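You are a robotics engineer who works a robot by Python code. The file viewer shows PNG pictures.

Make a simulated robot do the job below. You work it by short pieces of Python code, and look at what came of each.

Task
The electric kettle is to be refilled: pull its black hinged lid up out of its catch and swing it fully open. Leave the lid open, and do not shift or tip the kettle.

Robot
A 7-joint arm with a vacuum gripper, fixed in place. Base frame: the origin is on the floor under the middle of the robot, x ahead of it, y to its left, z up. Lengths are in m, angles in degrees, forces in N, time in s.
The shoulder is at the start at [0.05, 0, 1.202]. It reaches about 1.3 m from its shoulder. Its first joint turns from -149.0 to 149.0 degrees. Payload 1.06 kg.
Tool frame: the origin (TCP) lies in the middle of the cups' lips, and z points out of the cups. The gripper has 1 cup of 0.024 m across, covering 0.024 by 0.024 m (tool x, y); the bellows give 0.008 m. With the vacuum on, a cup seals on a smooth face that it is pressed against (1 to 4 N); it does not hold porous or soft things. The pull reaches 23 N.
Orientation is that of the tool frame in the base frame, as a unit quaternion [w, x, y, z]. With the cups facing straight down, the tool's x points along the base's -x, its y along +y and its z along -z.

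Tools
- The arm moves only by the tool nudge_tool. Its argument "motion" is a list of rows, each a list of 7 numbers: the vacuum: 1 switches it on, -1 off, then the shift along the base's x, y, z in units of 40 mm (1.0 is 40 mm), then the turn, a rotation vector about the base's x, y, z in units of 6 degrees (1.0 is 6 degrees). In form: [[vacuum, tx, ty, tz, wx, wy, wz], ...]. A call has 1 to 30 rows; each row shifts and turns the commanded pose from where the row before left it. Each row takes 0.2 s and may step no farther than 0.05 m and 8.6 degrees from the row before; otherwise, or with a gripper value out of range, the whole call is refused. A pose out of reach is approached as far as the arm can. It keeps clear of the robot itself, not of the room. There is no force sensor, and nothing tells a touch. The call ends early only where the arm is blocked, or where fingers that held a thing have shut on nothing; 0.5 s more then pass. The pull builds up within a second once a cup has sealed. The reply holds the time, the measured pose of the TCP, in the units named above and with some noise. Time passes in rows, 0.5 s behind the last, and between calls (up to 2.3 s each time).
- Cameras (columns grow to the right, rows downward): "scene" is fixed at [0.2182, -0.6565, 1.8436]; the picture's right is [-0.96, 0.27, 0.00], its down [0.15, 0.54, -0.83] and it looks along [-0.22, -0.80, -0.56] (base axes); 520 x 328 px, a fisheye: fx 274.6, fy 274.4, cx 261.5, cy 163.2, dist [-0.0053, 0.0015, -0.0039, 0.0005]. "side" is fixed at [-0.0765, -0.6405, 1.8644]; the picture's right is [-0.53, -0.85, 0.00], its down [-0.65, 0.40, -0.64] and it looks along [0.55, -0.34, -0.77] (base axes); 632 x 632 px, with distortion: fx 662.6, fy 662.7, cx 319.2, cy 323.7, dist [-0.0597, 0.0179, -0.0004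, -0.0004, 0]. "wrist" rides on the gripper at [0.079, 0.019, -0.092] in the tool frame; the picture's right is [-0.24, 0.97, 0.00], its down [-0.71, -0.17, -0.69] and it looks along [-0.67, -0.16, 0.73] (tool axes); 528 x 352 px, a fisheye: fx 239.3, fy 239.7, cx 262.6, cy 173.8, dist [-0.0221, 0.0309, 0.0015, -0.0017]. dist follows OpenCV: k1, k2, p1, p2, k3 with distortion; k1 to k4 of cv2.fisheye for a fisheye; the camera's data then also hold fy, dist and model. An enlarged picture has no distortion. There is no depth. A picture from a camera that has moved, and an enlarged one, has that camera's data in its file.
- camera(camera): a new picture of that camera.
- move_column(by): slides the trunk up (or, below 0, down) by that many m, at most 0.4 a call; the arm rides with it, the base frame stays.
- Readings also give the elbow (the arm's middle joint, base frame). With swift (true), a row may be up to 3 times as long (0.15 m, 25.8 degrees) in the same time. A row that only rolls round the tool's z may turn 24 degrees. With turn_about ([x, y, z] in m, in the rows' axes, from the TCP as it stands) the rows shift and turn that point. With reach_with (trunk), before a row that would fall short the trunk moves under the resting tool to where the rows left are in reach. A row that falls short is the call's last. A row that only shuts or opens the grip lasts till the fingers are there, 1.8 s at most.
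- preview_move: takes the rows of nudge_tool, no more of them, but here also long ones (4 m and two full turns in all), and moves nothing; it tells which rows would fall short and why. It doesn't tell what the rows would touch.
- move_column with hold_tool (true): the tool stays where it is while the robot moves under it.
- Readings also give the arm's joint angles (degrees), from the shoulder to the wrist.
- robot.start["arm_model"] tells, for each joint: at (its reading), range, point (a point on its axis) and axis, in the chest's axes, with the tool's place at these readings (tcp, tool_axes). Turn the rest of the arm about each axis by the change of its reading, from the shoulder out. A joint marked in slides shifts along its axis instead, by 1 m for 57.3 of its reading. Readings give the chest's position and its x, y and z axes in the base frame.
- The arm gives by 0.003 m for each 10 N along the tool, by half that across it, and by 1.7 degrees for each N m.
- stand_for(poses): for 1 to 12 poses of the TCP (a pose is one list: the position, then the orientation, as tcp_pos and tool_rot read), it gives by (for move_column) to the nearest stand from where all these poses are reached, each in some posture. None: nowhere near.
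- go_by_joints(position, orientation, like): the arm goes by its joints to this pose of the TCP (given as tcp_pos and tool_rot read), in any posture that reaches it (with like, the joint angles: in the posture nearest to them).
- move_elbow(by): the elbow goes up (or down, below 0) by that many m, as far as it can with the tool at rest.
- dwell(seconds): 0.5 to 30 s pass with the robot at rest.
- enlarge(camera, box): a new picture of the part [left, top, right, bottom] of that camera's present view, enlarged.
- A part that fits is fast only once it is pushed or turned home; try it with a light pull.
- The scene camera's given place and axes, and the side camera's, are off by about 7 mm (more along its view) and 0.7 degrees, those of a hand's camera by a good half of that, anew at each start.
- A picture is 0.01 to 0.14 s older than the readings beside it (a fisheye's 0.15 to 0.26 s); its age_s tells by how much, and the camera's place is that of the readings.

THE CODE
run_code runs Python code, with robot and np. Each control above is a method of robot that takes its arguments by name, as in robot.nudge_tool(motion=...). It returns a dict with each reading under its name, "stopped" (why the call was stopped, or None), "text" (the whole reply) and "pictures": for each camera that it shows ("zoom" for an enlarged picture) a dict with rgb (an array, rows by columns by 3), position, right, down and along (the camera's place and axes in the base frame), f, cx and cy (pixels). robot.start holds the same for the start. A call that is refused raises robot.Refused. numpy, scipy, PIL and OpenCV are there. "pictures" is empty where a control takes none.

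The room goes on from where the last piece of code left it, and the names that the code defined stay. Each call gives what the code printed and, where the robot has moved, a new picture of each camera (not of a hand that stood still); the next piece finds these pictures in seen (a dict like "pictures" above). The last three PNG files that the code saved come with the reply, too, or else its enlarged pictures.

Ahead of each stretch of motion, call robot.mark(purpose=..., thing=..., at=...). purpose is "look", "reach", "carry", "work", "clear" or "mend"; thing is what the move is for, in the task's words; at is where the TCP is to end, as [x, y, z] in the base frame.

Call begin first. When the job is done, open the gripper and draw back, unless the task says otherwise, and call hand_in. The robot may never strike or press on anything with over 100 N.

Request:
begin()

```text
The code runs in /workdir/runs/start0.
clock: 0.0
tcp_pos: [0.4124, -0.6663, 1.3662]
tool_rot: [0.0, 0.0, 1.0, -0.001]
joint angles: [61.5, 115.3, 8.7, 11.8, 0.0, -115.2, -61.5]
elbow: [0.3689, -0.587, 1.5182]
trunk travel left (down, up): [-0.697, 0.013]
chest position: [-0.0008, 0.0, 1.202]
chest axes: [[1.0, 0.0, 0.0], [0.0, 1.0, 0.0001], [0.0, -0.0001, 1.0]]
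at 0 s; pictures: scene, wrist, side
```

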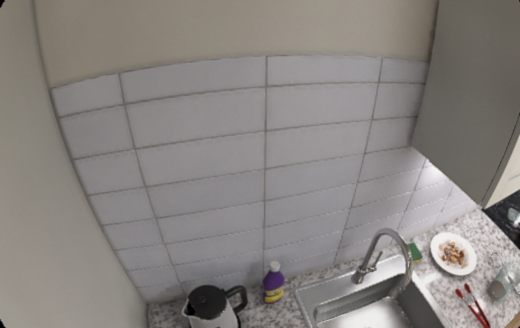

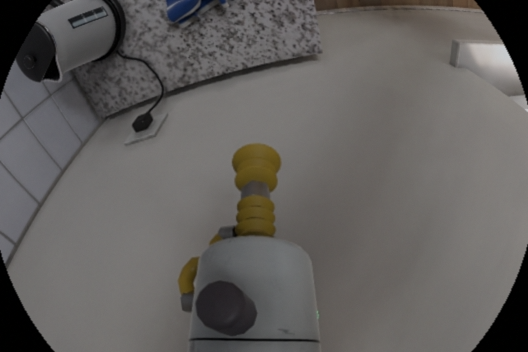

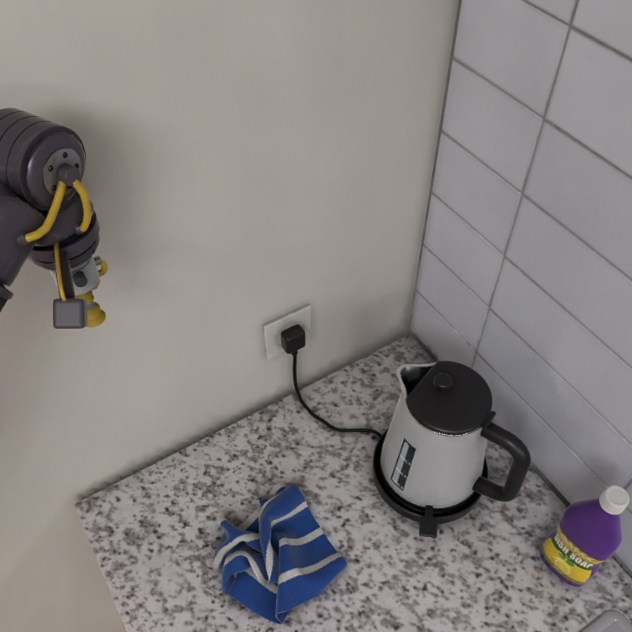

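```python
import numpy as np, cv2
from PIL import Image
s=robot.start
for k,v in s.items():
    if k!='pictures': print(k,v)
for c,p in s['pictures'].items():
    print(c,{k:v for k,v in p.items() if k!='rgb'})
zs=robot.enlarge(camera='side',box=[360,345,560,545])['pictures']['zoom']
zc=robot.enlarge(camera='scene',box=[170,268,260,328])['pictures']['zoom']
zw=robot.enlarge(camera='wrist',box=[0,0,150,100])['pictures']['zoom']
for n,z in (('zs',zs),('zc',zc),('zw',zw)):
    print(n,z['rgb'].shape,{k:v for k,v in z.items() if k!='rgb'})
    Image.fromarray(z['rgb']).save(n+'.png')
```

```text
stopped None
text clock: 0.0
tcp_pos: [0.4124, -0.6663, 1.3662]
tool_rot: [0.0, 0.0, 1.0, -0.001]
joint angles: [61.5, 115.3, 8.7, 11.8, 0.0, -115.2, -61.5]
elbow: [0.3689, -0.587, 1.5182]
trunk travel left (down, up): [-0.697, 0.013]
chest position: [-0.0008, 0.0, 1.202]
chest axes: [[1.0, 0.0, 0.0], [0.0, 1.0, 0.0001], [0.0, -0.0001, 1.0]]
clock 0.0
tcp_pos [0.4124, -0.6663, 1.3662]
tool_rot [0.0, 0.0, 1.0, -0.001]
joint angles [61.5, 115.3, 8.7, 11.8, 0.0, -115.2, -61.5]
elbow [0.3689, -0.587, 1.5182]
trunk travel left (down, up) [-0.697, 0.013]
chest position [-0.0008, 0.0, 1.202]
chest axes [[1.0, 0.0, 0.0], [0.0, 1.0, 0.0001], [0.0, -0.0001, 1.0]]
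arm_model {'at': [61.54, 115.27, 8.74, 11.76, 0.0, -115.17, -61.54], 'range': [[-147.0, 147.0], [38.0, 138.0], [0.0, 18.0], [0.0, 18.0], [-164.0, 164.0], [-115.0, 115.0], [-172.0, 172.0]], 'point': [[0.05, 0.0001, -0.1299], [0.05, 0.0001, 0.0001], [0.2708, -0.4074, 0.2189], [0.3679, -0.5865, 0.3151], [0.3679, -0.5865, 0.3151], [0.411, -0.666, 0.3578], [0.4111, -0.6661, 0.2928]], 'axis': [[0.0, -0.0001, -1.0], [-0.8792, -0.4765, 0.0], [0.4309, -0.795, 0.4269], [0.4309, -0.795, 0.4269], [0.4309, -0.795, 0.4269], [-0.8792, -0.4765, 0.0001], [0.0008, -0.0017, -1.0]], 'slides': [False, False, True, True, False, False, False], 'tcp': [0.4112, -0.6663, 0.1648], 'tool_axes': [[-1.0, 0.0, -0.0008], [0.0, 1.0, -0.0017], [0.0008, -0.0017, -1.0]]}
scene {'position': array([ 0.2182, -0.6565,  1.8436]), 'right': array([-0.9638,  0.2666,  0.    ]), 'down': array([ 0.1497,  0.5412, -0.8275]), 'along': array([-0.2206, -0.7975, -0.5615]), 'f': 274.6, 'cx': 261.5, 'cy': 163.2, 'fy': 274.4, 'dist': array([-0.0053,  0.0015, -0.0039,  0.0005]), 'model': 'fisheye', 'age_s': 0.19}
wrist {'position': array([ 0.331 , -0.647 ,  1.4577]), 'right': array([ 0.2358,  0.9718, -0.0021]), 'down': array([ 0.7071, -0.1701,  0.6864]), 'along': array([ 0.6666, -0.1633, -0.7272]), 'f': 239.3, 'cx': 262.6, 'cy': 173.8, 'fy': 239.7, 'dist': array([-0.0221,  0.0309,  0.0015, -0.0017]), 'model': 'fisheye', 'age_s': 0.235}
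side {'position': array([-0.0765, -0.6405,  1.8644]), 'right': array([-0.526 , -0.8505,  0.    ]), 'down': array([-0.6512,  0.4028, -0.6432]), 'along': array([ 0.547 , -0.3383, -0.7657]), 'f': 662.6, 'cx': 319.2, 'cy': 323.7, 'fy': 662.7, 'dist': array([-0.0597,  0.0179, -0.0004, -0.0004,  0.    ]), 'model': 'radial', 'age_s': 0.022}
zs (632, 632, 3) {'position': array([-0.0765, -0.6405,  1.8644]), 'right': array([-0.526 , -0.8505,  0.    ]), 'down': array([-0.6512,  0.4028, -0.6432]), 'along': array([ 0.547 , -0.3383, -0.7657]), 'f': 2057.4, 'cx': -126.9, 'cy': -65.9, 'age_s': 0.022}
zc (520, 520, 3) {'position': array([ 0.2182, -0.6565,  1.8436]), 'right': array([-0.9638,  0.2666,  0.    ]), 'down': array([ 0.1497,  0.5412, -0.8275]), 'along': array([-0.2206, -0.7975, -0.5615]), 'f': 1320.5, 'cx': 527.3, 'cy': -480.8, 'age_s': 0.19}
zw (528, 528, 3) {'position': array([ 0.331 , -0.647 ,  1.4577]), 'right': array([ 0.2358,  0.9718, -0.0021]), 'down': array([ 0.7071, -0.1701,  0.6864]), 'along': array([ 0.6666, -0.1633, -0.7272]), 'f': 293.7, 'cx': 629.7, 'cy': 629.7, 'age_s': 0.235}
at 0 s; pictures: zs.png, zc.png, zw.png
```

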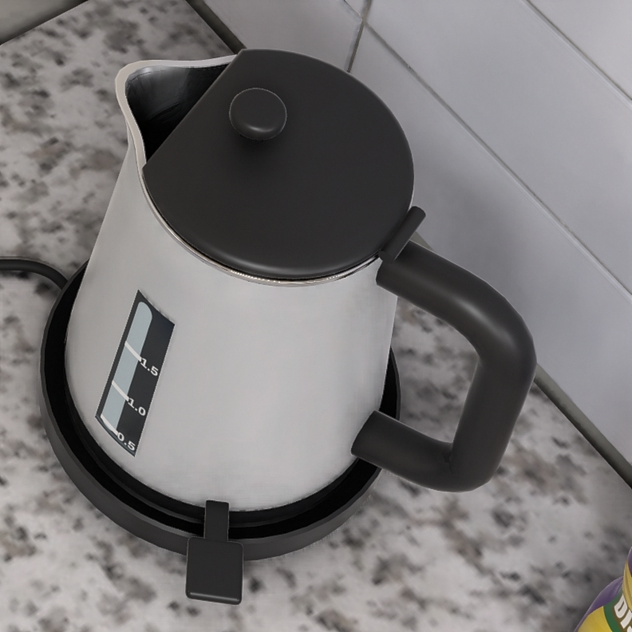

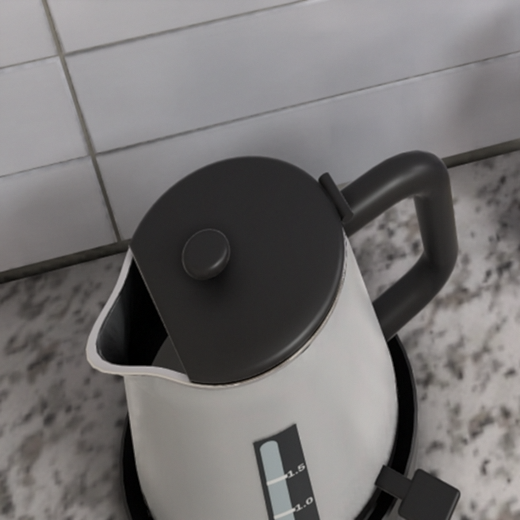

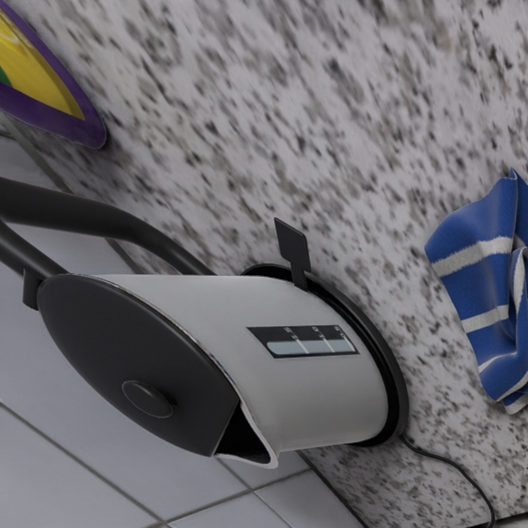

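```python
zs2=robot.enlarge(camera='side',box=[392,345,502,455])['pictures']['zoom']
zc2=robot.enlarge(camera='scene',box=[178,275,238,328])['pictures']['zoom']
zw2=robot.enlarge(camera='wrist',box=[8,20,72,88])['pictures']['zoom']
for n,z in (('zs2',zs2),('zc2',zc2),('zw2',zw2)):
    print(n,z['rgb'].shape,{k:v for k,v in z.items() if k!='rgb'})
    im=(255*(z['rgb']/255.)**0.6).astype(np.uint8)
    Image.fromarray(cv2.resize(im,None,fx=2,fy=2,interpolation=cv2.INTER_CUBIC)).save(n+'.png')
```

```text
zs2 (632, 632, 3) {'position': array([-0.0765, -0.6405,  1.8644]), 'right': array([-0.526 , -0.8505,  0.    ]), 'down': array([-0.6512,  0.4028, -0.6432]), 'along': array([ 0.547 , -0.3383, -0.7657]), 'f': 3762.3, 'cx': -413.6, 'cy': -120.0, 'age_s': 0.022}
zc2 (520, 520, 3) {'position': array([ 0.2182, -0.6565,  1.8436]), 'right': array([-0.9638,  0.2666,  0.    ]), 'down': array([ 0.1497,  0.5412, -0.8275]), 'along': array([-0.2206, -0.7975, -0.5615]), 'f': 1851.3, 'cx': 678.8, 'cy': -802.2, 'age_s': 0.19}
zw2 (528, 528, 3) {'position': array([ 0.331 , -0.647 ,  1.4577]), 'right': array([ 0.2358,  0.9718, -0.0021]), 'down': array([ 0.7071, -0.1701,  0.6864]), 'along': array([ 0.6666, -0.1633, -0.7272]), 'f': 318.7, 'cx': 683.3, 'cy': 683.3, 'age_s': 0.235}
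at 0 s; pictures: zs2.png, zc2.png, zw2.png
```

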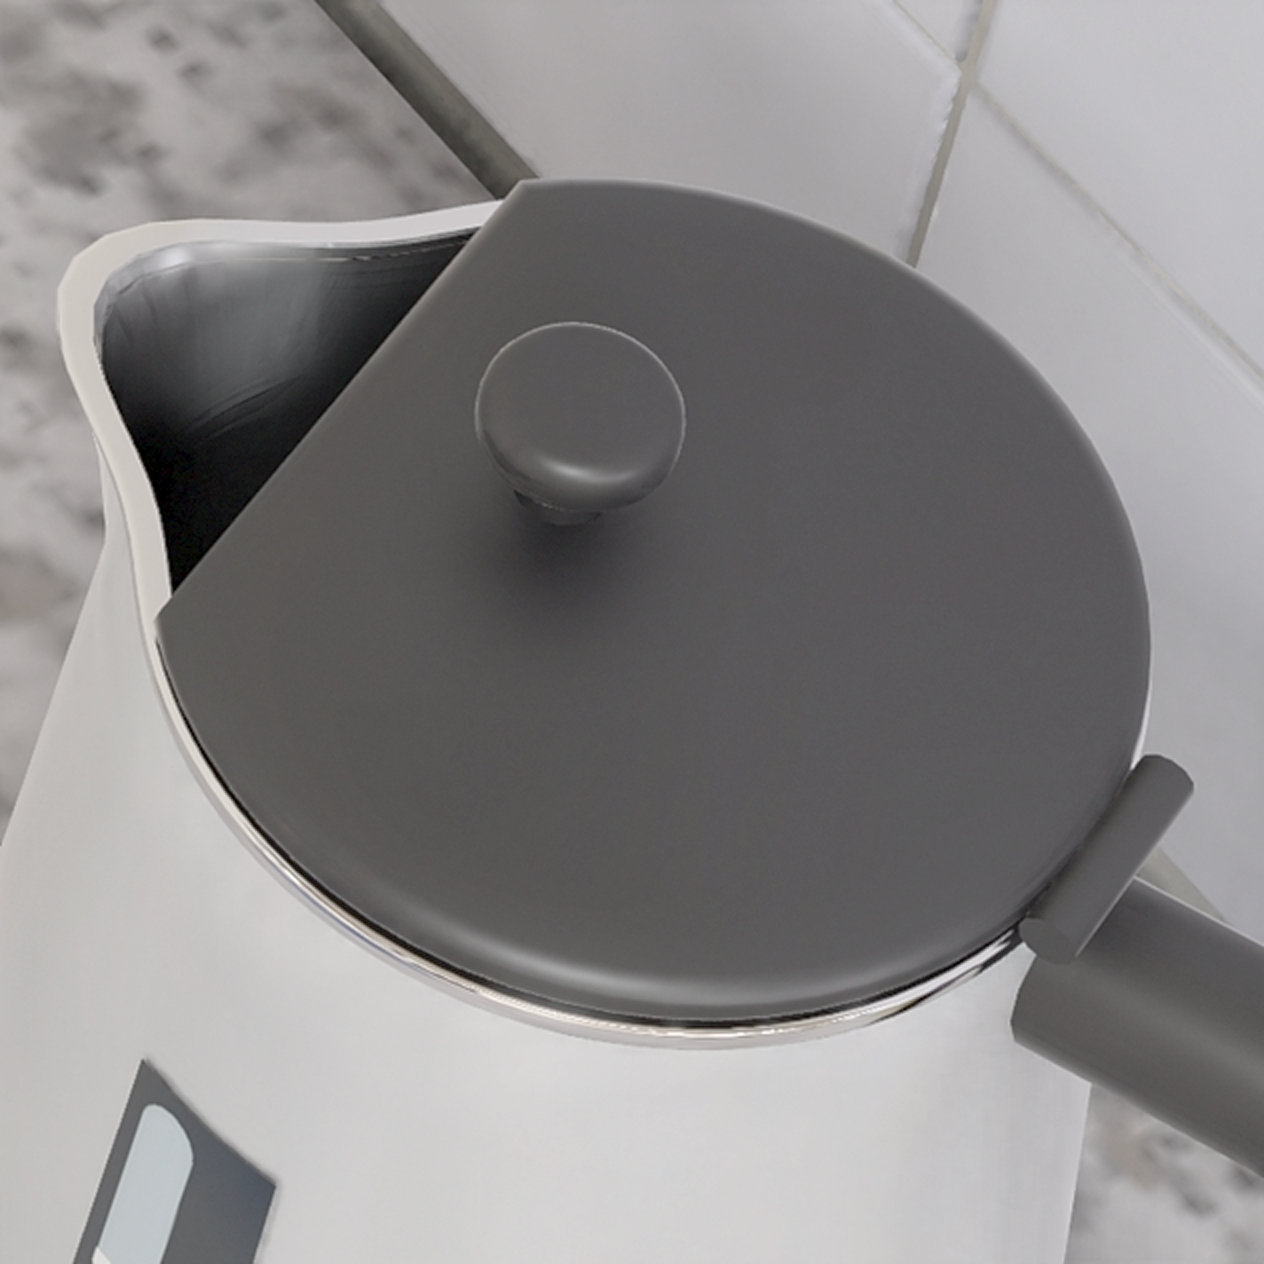

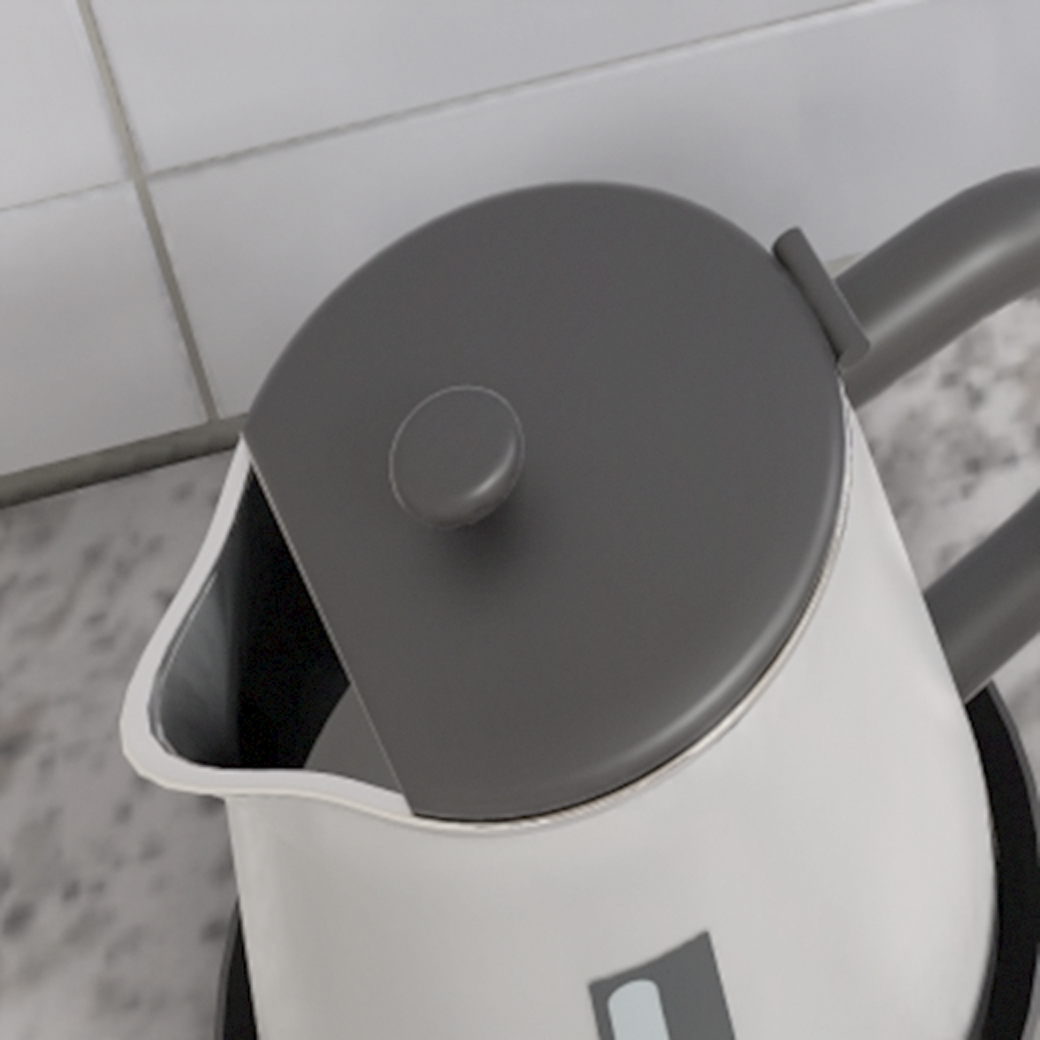

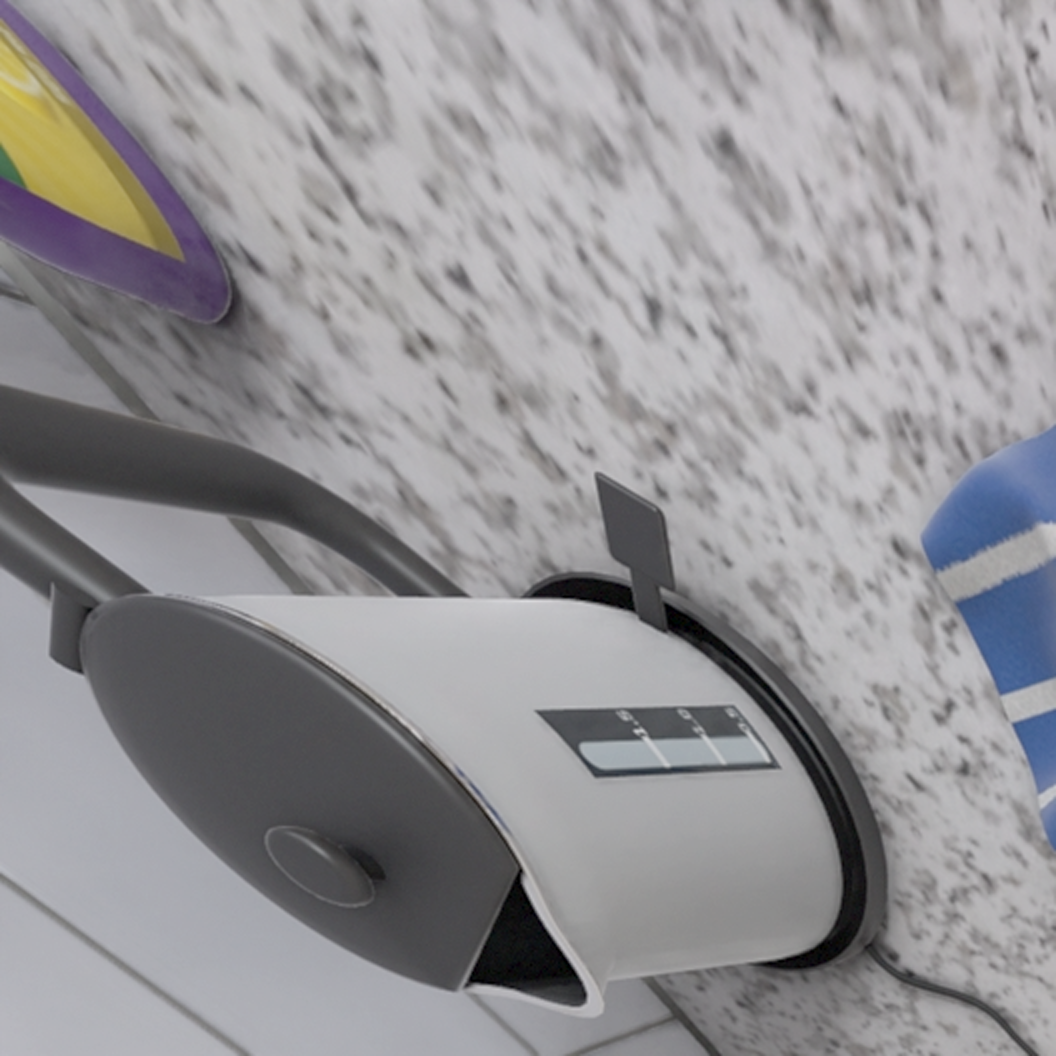

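```python
def ray(z,u,v):
    d=z['along']+z['right']*(u-z['cx'])/z['f']+z['down']*(v-z['cy'])/z.get('fy',z['f'])
    return np.array(z['position']),d/np.linalg.norm(d)
def proj(z,P):
    d=np.atleast_2d(P)-z['position']
    x=d@z['right'];y=d@z['down'];w=d@z['along']
    return np.c_[z['cx']+z['f']*x/w,z['cy']+z['f']*y/w]
def tri(rs):
    A=np.zeros((3,3));b=np.zeros(3)
    for o,d in rs:
        M=np.eye(3)-np.outer(d,d);A+=M;b+=M@o
    P=np.linalg.solve(A,b)
    return P,[np.linalg.norm(np.cross(P-o,d)) for o,d in rs]
pts={
'knob':[(580,408),(456,453),(316,866)],
'cfar':[(523,181),(244,432),(460,991)],
'cnear':[(158,620),(412,812),(523,868)],
'hnear':[(1050,940),(855,355),(68,600)],
'hfar':[(1168,777),(788,241),(68,658)],
'winTL':[(144,1059),(588,984),(595,777)],
'winTR':[(276,1186),(708,931),(535,710)],
}
P0={}
for k,v in pts.items():
    rs=[ray(z,(u-.5)/2,(w-.5)/2) for z,(u,w) in zip((zs2,zc2,zw2),v)]
    P,e=tri(rs);P0[k]=P
    print(k,P.round(4),np.round(e,4),'| sc',tri(rs[:2])[0].round(4),'sw',tri([rs[0],rs[2]])[0].round(4),'cw',tri(rs[1:])[0].round(4))
```

```text
knob [ 0.2711 -1.0401  1.1517] [0.0068 0.0135 0.0073] | sc [ 0.2893 -1.0693  1.0984] sw [ 0.2639 -1.0416  1.1524] cw [ 0.2748 -1.0213  1.1727]
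cfar [ 0.3128 -1.0695  1.1261] [0.0063 0.0129 0.0072] | sc [ 0.3331 -1.0988  1.0743] sw [ 0.306  -1.0709  1.1271] cw [ 0.3145 -1.0504  1.1469]
cnear [ 0.2859 -0.9943  1.1239] [0.0064 0.0132 0.0075] | sc [ 0.3047 -1.0189  1.0712] sw [ 0.2788 -0.9955  1.1247] cw [ 0.2888 -0.9757  1.1482]
hnear [ 0.1975 -1.0515  1.1306] [0.0083 0.0138 0.0065] | sc [ 0.21   -1.0827  1.0719] sw [ 0.1902 -1.0544  1.1308] cw [ 0.206  -1.029   1.1565]
hfar [ 0.2061 -1.0772  1.1289] [0.0074 0.0141 0.0075] | sc [ 0.22   -1.1105  1.0722] sw [ 0.1986 -1.079   1.1296] cw [ 0.2132 -1.0556  1.152 ]
winTL [ 0.2615 -0.9802  1.073 ] [0.007  0.0141 0.0077] | sc [ 0.2798 -1.0057  1.012 ] sw [ 0.2539 -0.9814  1.0738] cw [ 0.2662 -0.959   1.1057]
winTR [ 0.2394 -0.983   1.0731] [0.0071 0.014  0.0075] | sc [ 0.2558 -1.0085  1.0126] sw [ 0.2319 -0.9845  1.0737] cw [ 0.2455 -0.9616  1.1057]
at 0 s; pictures: none, as the robot has not moved
```

```python
zg=robot.enlarge(camera='side',box=[0,100,240,340])['pictures']['zoom']
zb=robot.enlarge(camera='side',box=[512,472,632,592])['pictures']['zoom']
zb2=robot.enlarge(camera='scene',box=[230,240,318,328])['pictures']['zoom']
zcup=robot.enlarge(camera='wrist',box=[206,135,306,235])['pictures']['zoom']
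def sv(n,z,g=0.7,k=2):
    im=(255*(z['rgb']/255.)**g).astype(np.uint8)
    im=cv2.resize(im,None,fx=k,fy=k,interpolation=cv2.INTER_CUBIC)
    Image.fromarray(im).save(n+'.png'); return im
sv('zg',zg)
c=np.zeros((632,632+520,3),np.uint8);c[:,:632]=zb['rgb'];c[:520,632:]=zb2['rgb'];Image.fromarray(c).save('zb.png')
sv('zcup',zcup)
from scipy.spatial.transform import Rotation as R
tcp0=np.array(s['tcp_pos'])
print(proj(zg,tcp0)*2,proj(zcup,tcp0)*2, zg['f'],zcup['f'])
```

```text
[[ 452.85125827 1131.88248574]] [[612.15404426 367.5048271 ]] 1703.7 1214.3
at 0 s; pictures: zg.png, zb.png, zcup.png
```

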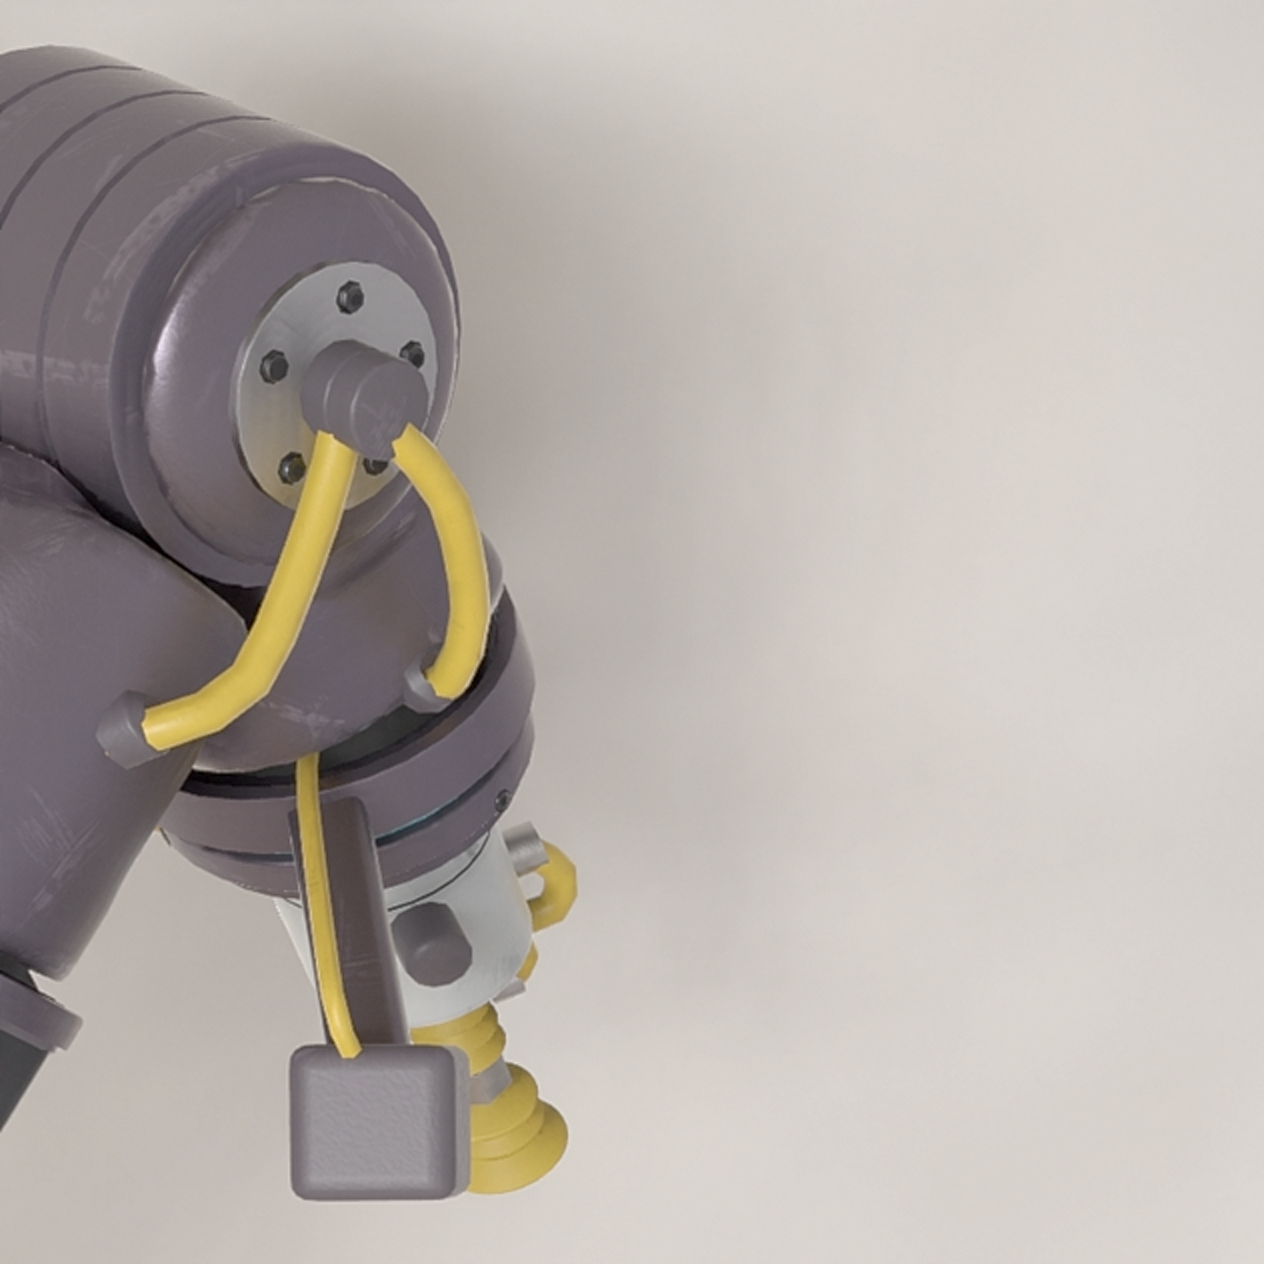

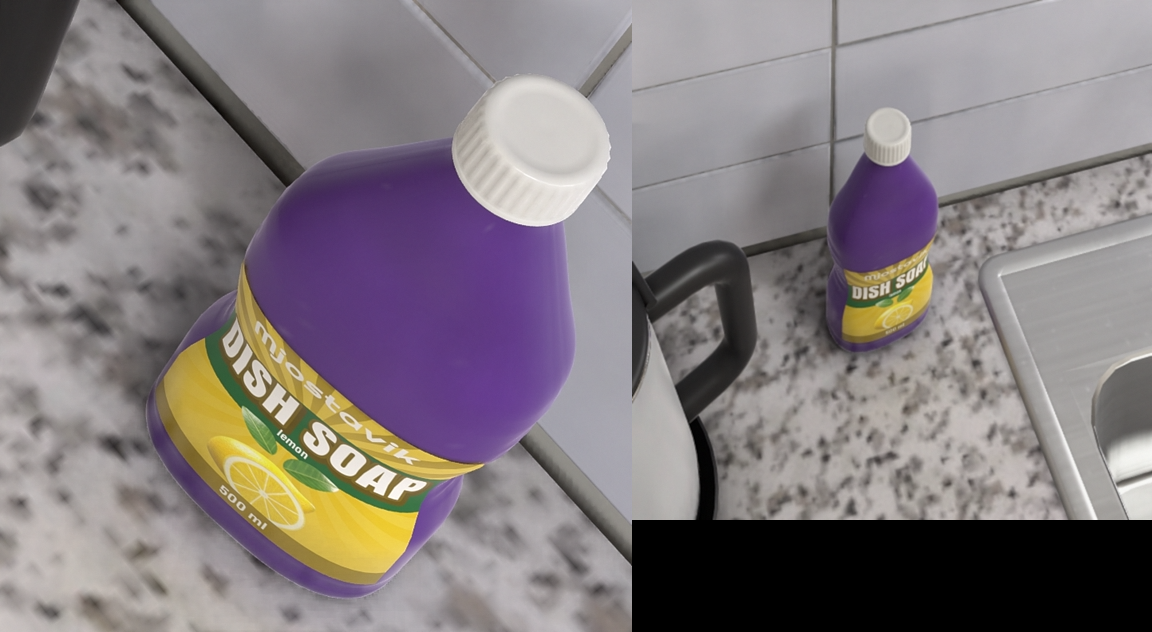

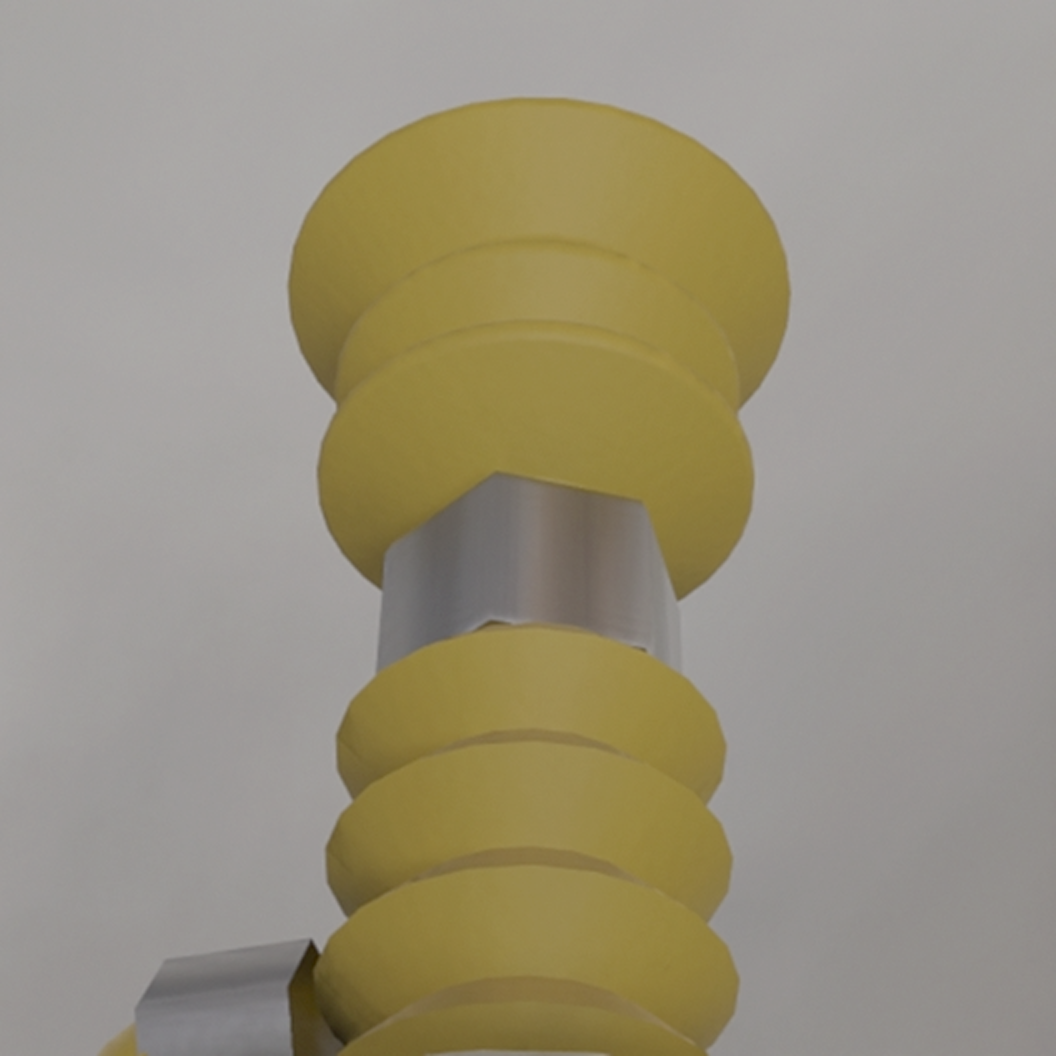

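```python
def zoom(cam,u,v,h):
    W,H={'side':(632,632),'scene':(520,328),'wrist':(528,352)}[cam]
    l=int(max(0,min(W-2*h,u-h)));t=int(max(0,min(H-2*h,v-h)))
    return robot.enlarge(camera=cam,box=[l,t,l+2*h,t+2*h])['pictures']['zoom']
zt1=robot.enlarge(camera='side',box=[252,0,632,380])['pictures']['zoom']
zt2=robot.enlarge(camera='scene',box=[60,70,300,310])['pictures']['zoom']
zt3=robot.enlarge(camera='scene',box=[240,50,480,290])['pictures']['zoom']
sv('zt1',zt1,1);sv('zt2',zt2,1);sv('zt3',zt3,1);
```

```text
at 0 s; pictures: zt1.png, zt2.png, zt3.png
```

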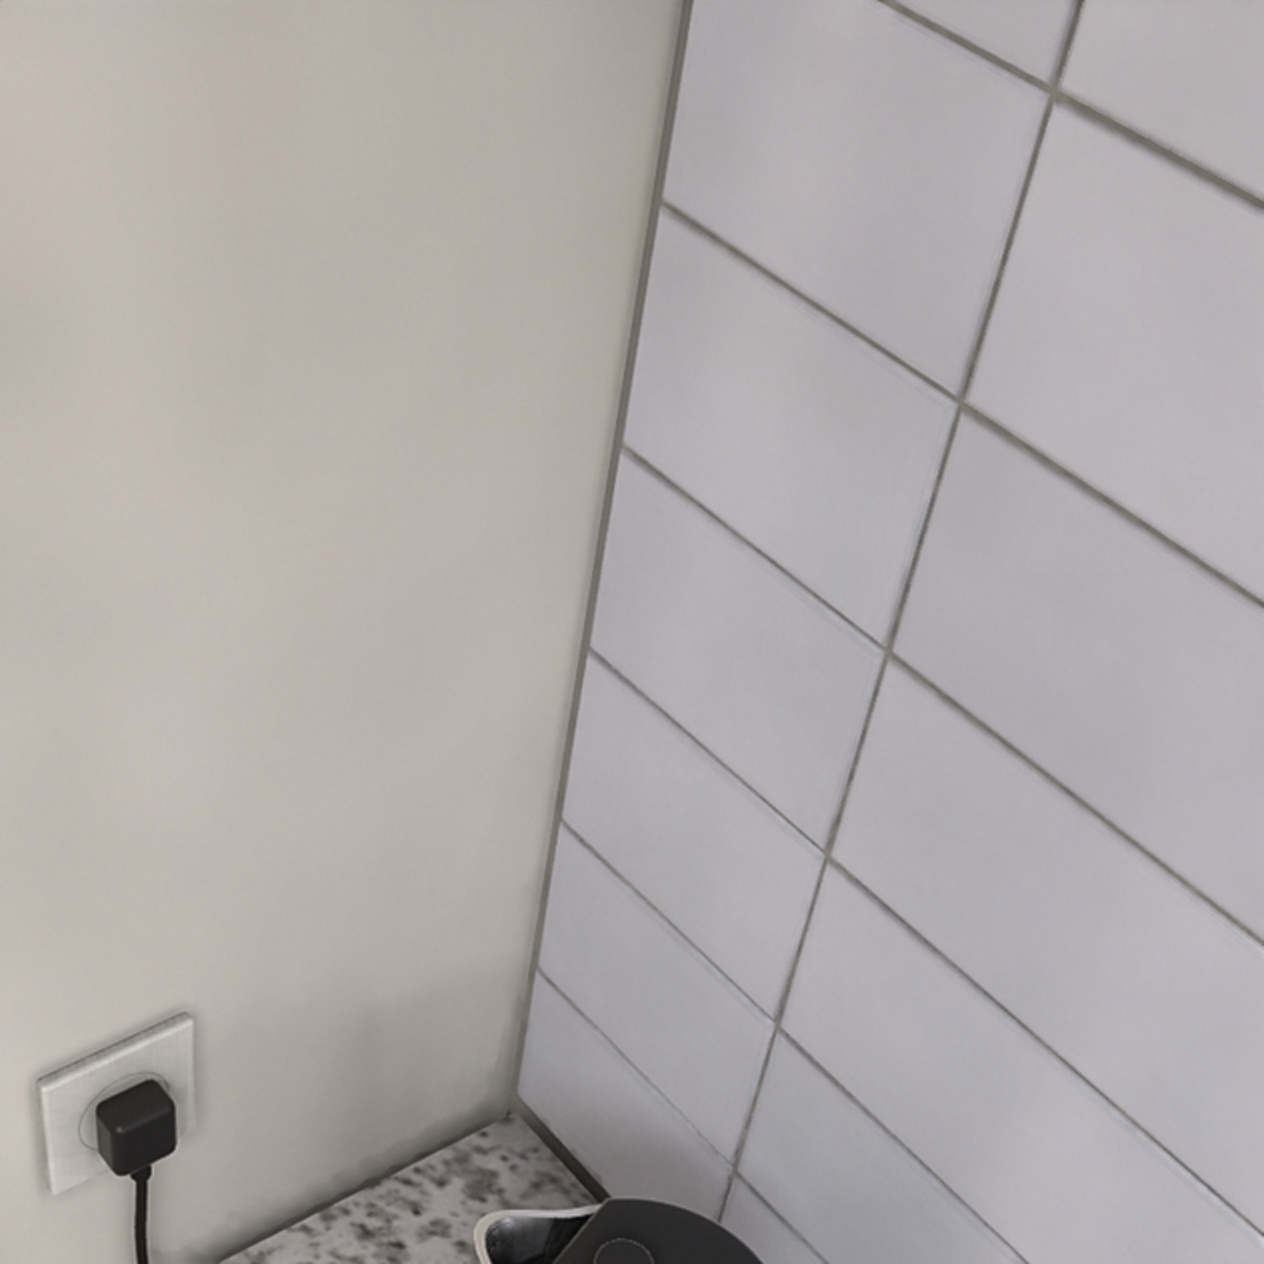

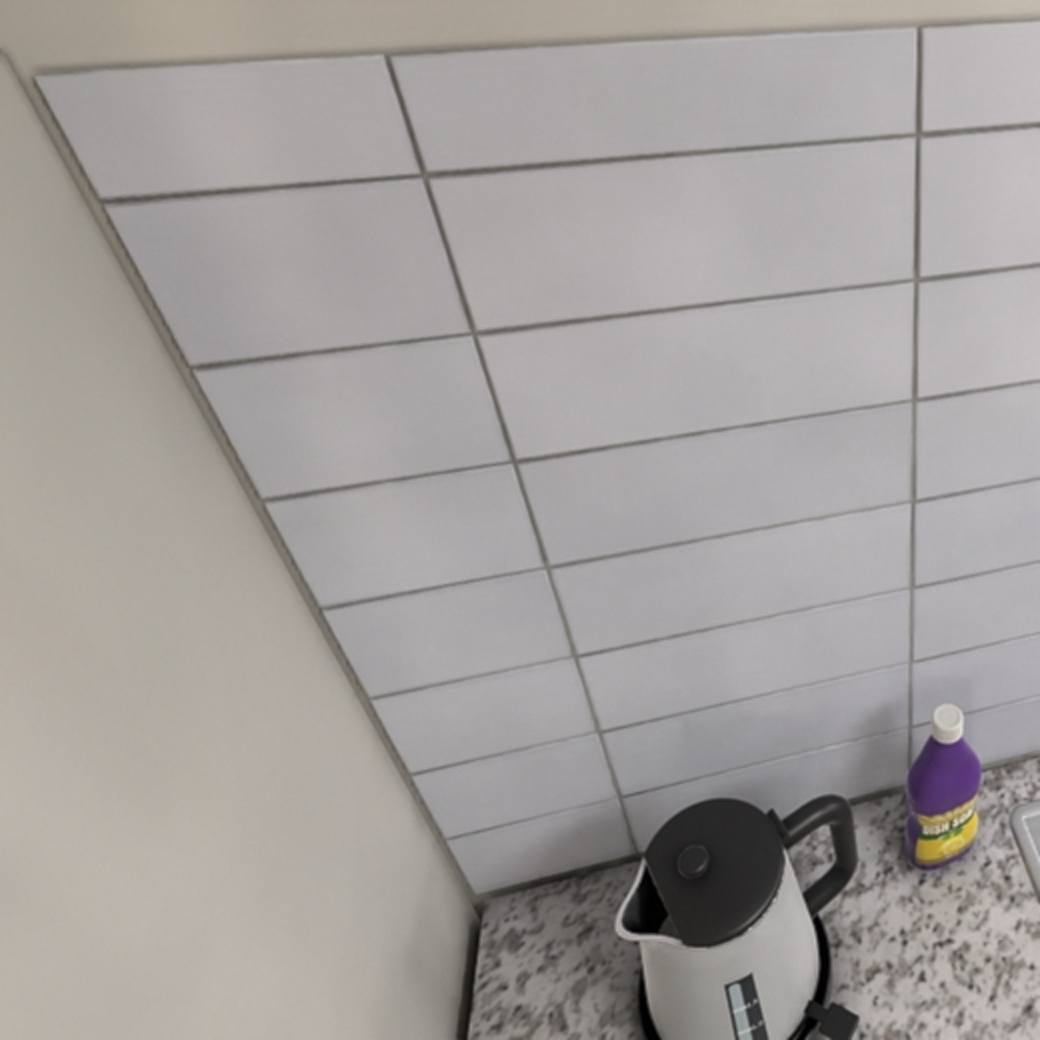

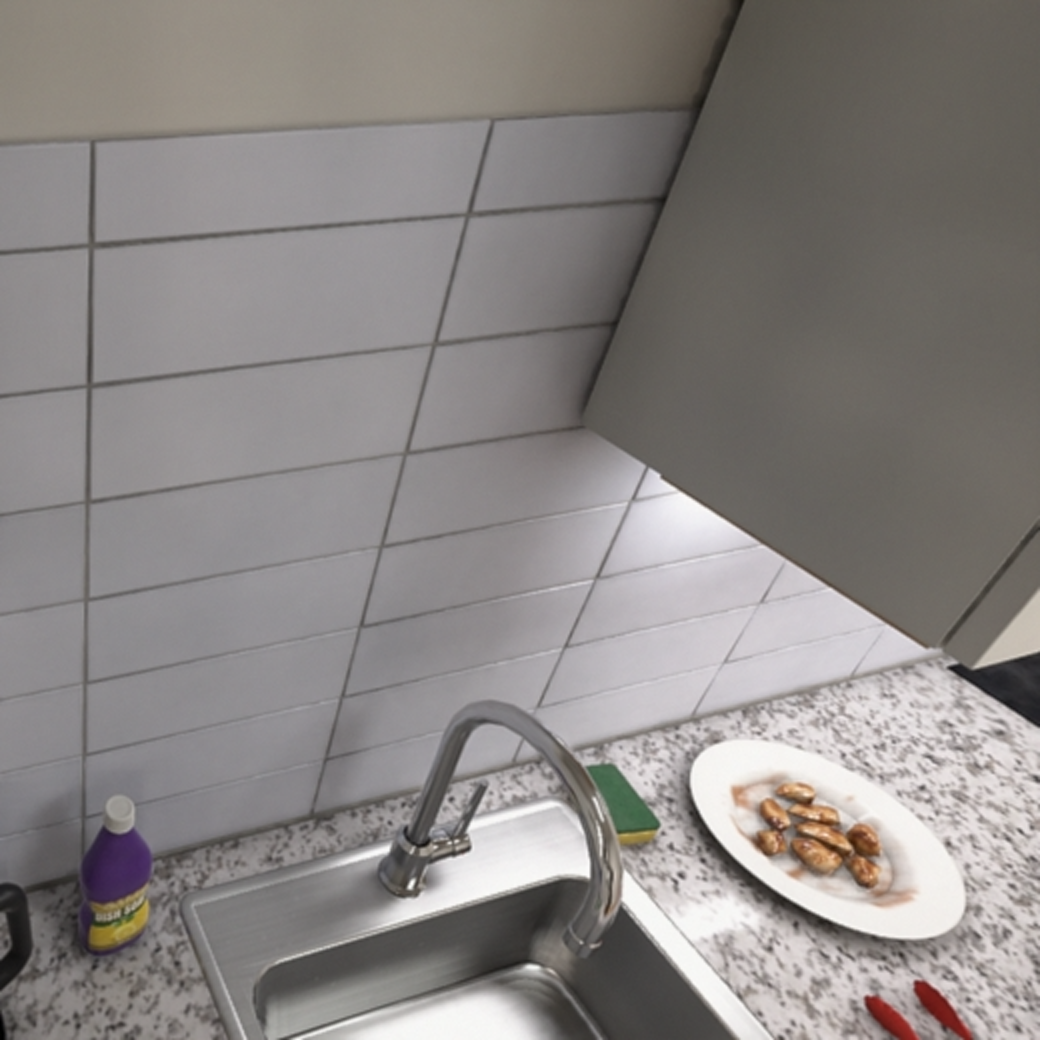

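```python
from scipy.optimize import least_squares
def Rq(q): return R.from_quat([q[1],q[2],q[3],q[0]])
def camR(z): return np.c_[z['right'],z['down'],z['along']]
def corr(z,c):
    M=camR(z); zz=dict(z)
    zz['position']=np.array(z['position'])+M@c[:3]
    M2=M@R.from_rotvec(c[3:]).as_matrix()
    zz['right'],zz['down'],zz['along']=M2.T
    return zz
h=lambda u,v:((u-.5)/2,(v-.5)/2)
obs=[] # cam, z, name, uv, sigma(px)
for k,v in pts.items():
    for cam,z,uv in zip(('side','scene','wrist'),(zs2,zc2,zw2),v):
        obs.append((cam,z,k,h(*uv),1.5 if k[0] in 'cw' else 3))
obs+= [('side',zb,'soap',(547,124),3),('scene',zb2,'soap',(888-632,126),2)]
for j,uv in enumerate([(736,1172),(777,1025),(827,854),(888,651),(962,402),(1055,93)]): obs.append(('side',zt1,('t',0,j),h(*uv),.7))
for j,uv in enumerate([(621,797),(600,732),(576,657),(547,568),(514,461),(474,333),(425,175)]): obs.append(('scene',zt2,('t',0,j),h(*uv),.7))
for j,uv in enumerate([(911,728),(911,662),(912,588),(913,502),(915,401),(916,280),(918,134)]): obs.append(('scene',zt2,('t',1,j),h(*uv),.7))
for j,uv in enumerate([(326,759),(342,697),(361,627),(381,547),(406,453),(435,344),(469,214)]): obs.append(('scene',zt3,('t',2,j),h(*uv),.7))
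for j,uv in enumerate([(537,708),(565,647),(596,578),(633,500)]): obs.append(('scene',zt3,('t',3,j),h(*uv),.7))
for j,uv in enumerate([(536,967),(559,819),(587,648),(620,446),(659,203)]): obs.append(('side',zt1,('e',0,j),h(*uv),1.2))
for j,uv in enumerate([(446,839),(412,774),(371,699),(323,609),(264,501),(193,369),(103,202)]): obs.append(('scene',zt2,('e',0,j),h(*uv),1.2))
obs.append(('side',zg,('k',tuple(tcp0)),h(502,1142),3))
obs.append(('wrist',zcup,('k',tuple(tcp0)),h(539,290),8))
def BA(obs,P0,verbose=True):
    names=list(P0)
    cams=['side','scene','wrist']
    def unpack(x):
        C={c:x[6*i:6*i+6] for i,c in enumerate(cams)}
        T=x[18:25]
        P={n:x[25+3*i:28+3*i] for i,n in enumerate(names)}
        return C,T,P
    def res(x):
        C,T,P=unpack(x);r=[]
        for cam,z,n,uv,sg in obs:
            if isinstance(n,str): X=P[n]
            elif n[0]=='k': X=np.array(n[1])
            else:
                d=np.array([np.cos(T[3]),np.sin(T[3]),0])
                X=T[:3]+np.array([0,0,T[5]*n[2]])+(-d*T[4]*n[1] if n[0]=='t' else d*T[6])
            r+=list((proj(corr(z,C[cam]),X)[0]-uv)/sg)
        for c in cams:
            k=.55 if c=='wrist' else 1
            r+=list(C[c]/(k*np.array([.004,.004,.007,.008,.008,.008])))
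        return np.array(r)
    x0=np.r_[np.zeros(18),[.39,-1.2,1.0,0,.3,.1,.2],np.concatenate([P0[n] for n in names])]
    o=least_squares(res,x0,x_scale='jac')
    C,T,P=unpack(o.x)
    cov=np.linalg.inv(o.jac.T@o.jac);_,sT,sP=unpack(np.sqrt(np.diag(cov)))
    if verbose:
        print('cost',o.cost,len(o.fun))
        for c in C: print(c,(C[c][:3]*1000).round(1),np.degrees(C[c][3:]).round(2))
        print('T',T.round(4),sT.round(4))
        for n in P: print(n,P[n].round(4),sP[n].round(4))
        for i,ob in enumerate(obs):
            if np.abs(o.fun[2*i:2*i+2]).max()>2: print('res',ob[0],ob[2],o.fun[2*i:2*i+2].round(1))
    return C,T,P
P0['soap']=np.array([.05,-1.15,1.1])
C,T,P=BA(obs,P0)
```

```text
cost 24.48212925485227 154
side [-7.2 -0.8  0.7] [ 0.17 -0.13 -0.13]
scene [10.8  0.2 -3.3] [ 0.43 -0.2  -0.43]
wrist [2.9 2.9 4.9] [-0.28  0.19  0.02]
T [ 0.3514 -1.1917  1.023   0.0051  0.2999  0.107   0.1607] [0.0033 0.0064 0.0079 0.0045 0.0037 0.0013 0.0019]
knob [ 0.2729 -1.0371  1.1519] [0.0025 0.0045 0.006 ]
cfar [ 0.3148 -1.0657  1.1277] [0.0027 0.0048 0.0062]
cnear [ 0.2875 -0.9907  1.1253] [0.0025 0.0039 0.006 ]
hnear [ 0.1989 -1.0499  1.1282] [0.0024 0.0046 0.0062]
hfar [ 0.2082 -1.0756  1.1282] [0.0025 0.0049 0.0063]
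winTL [ 0.2631 -0.9773  1.0731] [0.0024 0.0038 0.0067]
winTR [ 0.2411 -0.9804  1.0728] [0.0023 0.0038 0.0067]
soap [ 0.0371 -1.1188  1.1389] [0.0032 0.0058 0.0071]
at 0 s; pictures: none, as the robot has not moved
```

```python
def frame(P):
    Hc=(P['hnear']+P['hfar'])/2
    l=P['cnear']-P['cfar'];l[2]=0;l/=np.linalg.norm(l)
    u2=(P['cnear']+P['cfar'])/2-Hc;u2[2]=0
    u=np.array([l[1],-l[0],0])
    print('az',np.degrees(np.arctan2(u[1],u[0])),np.degrees(np.arctan2(u2[1],u2[0])))
    return Hc,u,l
Hc,U,L=frame(P);Z=np.array([0,0,1.])
for n in P: print(n,(np.c_[U,L,Z].T@(P[n]-Hc)).round(4))
def onz(z,uv,zz):
    o,d=ray(z,*uv);return o+d*(zz-o[2])/d[2]
zz=corr(zs2,C['side'])
rim=[(600,179),(700,190),(800,217),(915,267),(1010,340),(1085,440),(1135,560),(1150,660),(1000,935),(900,990),(750,1020),(600,1012),(450,965),(300,870),(200,740)]
Q=np.array([np.c_[U,L,Z].T@(onz(zz,h(*p),1.127)-Hc) for p in rim])[:,:2]
o=least_squares(lambda x:np.linalg.norm(Q-x[:2],axis=1)-x[2],[.06,0,.06]);print('lid circle',o.x.round(4),np.abs(o.fun).max())
# wrist housing
W=np.array([.411-.0008,-.666,.3578+1.202]);ax=np.array([-.8792,-.4765,0])
zz=corr(zg,C['side'])
for d in (0,.03,.035,.04,.045,.05,.055,.06): print(d,(proj(zz,W+ax*d)*2).round())
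def rows_for(poses,p,Rr,vac):
    rows=[]
    for i,(p2,R2) in enumerate(poses):
        v=vac[i] if hasattr(vac,'__len__') else vac
        rows.append([v,*((p2-p)/.04),*(np.degrees((R2*Rr.inv()).as_rotvec())/6)]);p,Rr=p2,R2
    return [[float(x) for x in r] for r in rows]
R0=Rq(s['tool_rot'])
Rg=R.from_euler('z',-100,degrees=True)*Rq([0,0,1,0])
G=Hc+U*.081+L*.033+Z*.003
hover=G+Z*.05
def swing(th,G=G,Rg=Rg):
    Rt=R.from_rotvec(-L*np.radians(th));return Hc+Rt.apply(G-Hc),Rt*Rg
poses=[(hover,Rg),(G,Rg)]+[swing(t) for t in range(5,111,5)]
print(robot.preview_move(motion=rows_for(poses,tcp0,R0,-1))['text'])
print(G,swing(90)[0])
```

```text
az 19.96608028275286 19.479118164001623
knob [0.074  0.0004 0.0236]
cfar [ 0.1036 -0.0407 -0.0005]
cnear [ 0.1036  0.039  -0.003 ]
hnear [ 0.      0.0136 -0.    ]
hfar [-0.     -0.0136  0.    ]
winTL [ 0.0852  0.06   -0.0552]
winTR [ 0.0634  0.0645 -0.0554]
soap [-0.1756  0.0042  0.0106]
lid circle [ 0.0615 -0.0002  0.0591] 0.0008068369532819517
0 [[159. 307.]]
0.03 [[307. 368.]]
0.035 [[333. 378.]]
0.04 [[358. 389.]]
0.045 [[384. 400.]]
0.05 [[409. 410.]]
0.055 [[435. 421.]]
0.06 [[461. 432.]]
every row is in reach
[ 0.26837423 -1.00405395  1.13123301] [ 0.18942306 -1.0327369   1.20923301]
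at 0 s; pictures: scene, wrist, side
```

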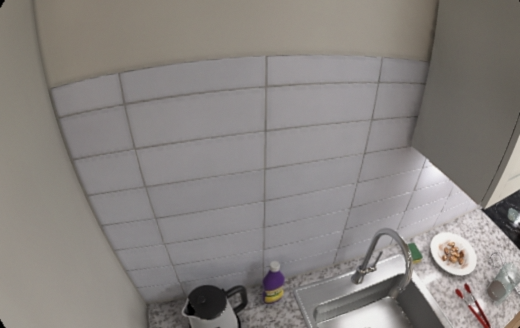

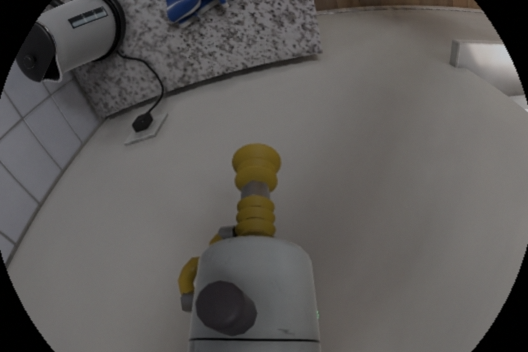

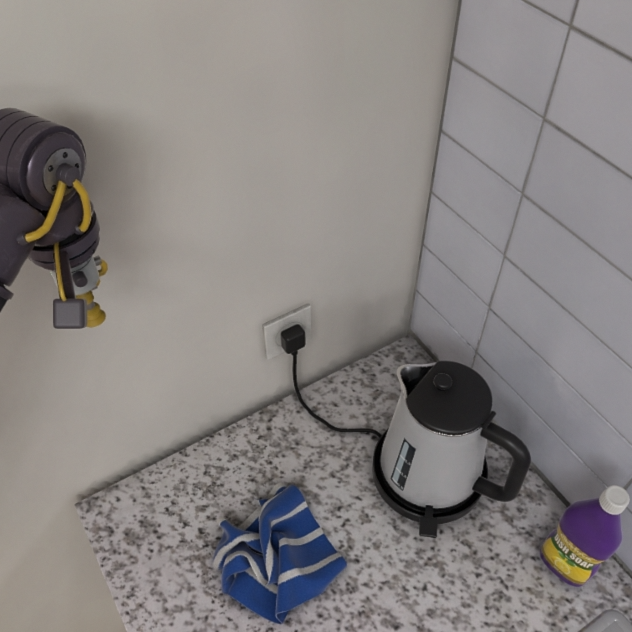

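```python
def sm(t): return t*t*(3-2*t)
N=19
ctrl=np.array([hover[0]+.01,hover[1]+.02,1.29])
poses=[]
for i in range(1,N+1):
    t=sm(i/N)
    p=(1-t)**2*tcp0+2*t*(1-t)*ctrl+t*t*hover
    poses.append((p,R.from_rotvec((Rg*R0.inv()).as_rotvec()*t)*R0))
rows=rows_for(poses,tcp0,R0,-1)
a=np.array(rows);print(np.linalg.norm(a[:,1:4],axis=1).max()*.04,np.linalg.norm(a[:,4:],axis=1).max()*6)
pv=robot.preview_move(motion=rows)['text'];print(pv)
if 'every row' in pv:
    robot.mark(purpose='reach',thing="the kettle's black hinged lid",at=[float(x) for x in G])
    r1=robot.nudge_tool(motion=rows);print(r1['text'],hover,Rg.as_quat())
    cmd=(hover.copy(),Rg)
    a1=robot.enlarge(camera='side',box=[380,330,504,454])['pictures']['zoom']
    b1=robot.enlarge(camera='scene',box=[178,275,238,328])['pictures']['zoom']
    c1=robot.enlarge(camera='wrist',box=[150,20,370,240])['pictures']['zoom']
    sv('a1',a1);sv('b1',b1);sv('c1',c1)
```

```text
0.03847237830012845 7.887450941764277
every row is in reach
clock: 4.2
tcp_pos: [0.2678, -1.0035, 1.183]
tool_rot: [0.001, 0.767, 0.641, -0.001]
joint angles: [77.8, 99.6, 14.7, 17.4, -0.1, -99.5, 22.4]
elbow: [0.2448, -0.9051, 1.3613]
joints allow a turn about the tool's z of: [150.0, -190.0]
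trunk travel left (down, up): [-0.697, 0.013]
chest position: [-0.0008, 0.0, 1.202]
chest axes: [[1.0, 0.0, 0.0], [0.0, 1.0, 0.0], [0.0, 0.0, 1.0]] [ 0.26837423 -1.00405395  1.18123301] [0.76604444 0.64278761 0.         0.        ]
at 4 s; pictures: scene, wrist, side, a1.png, b1.png, c1.png
```

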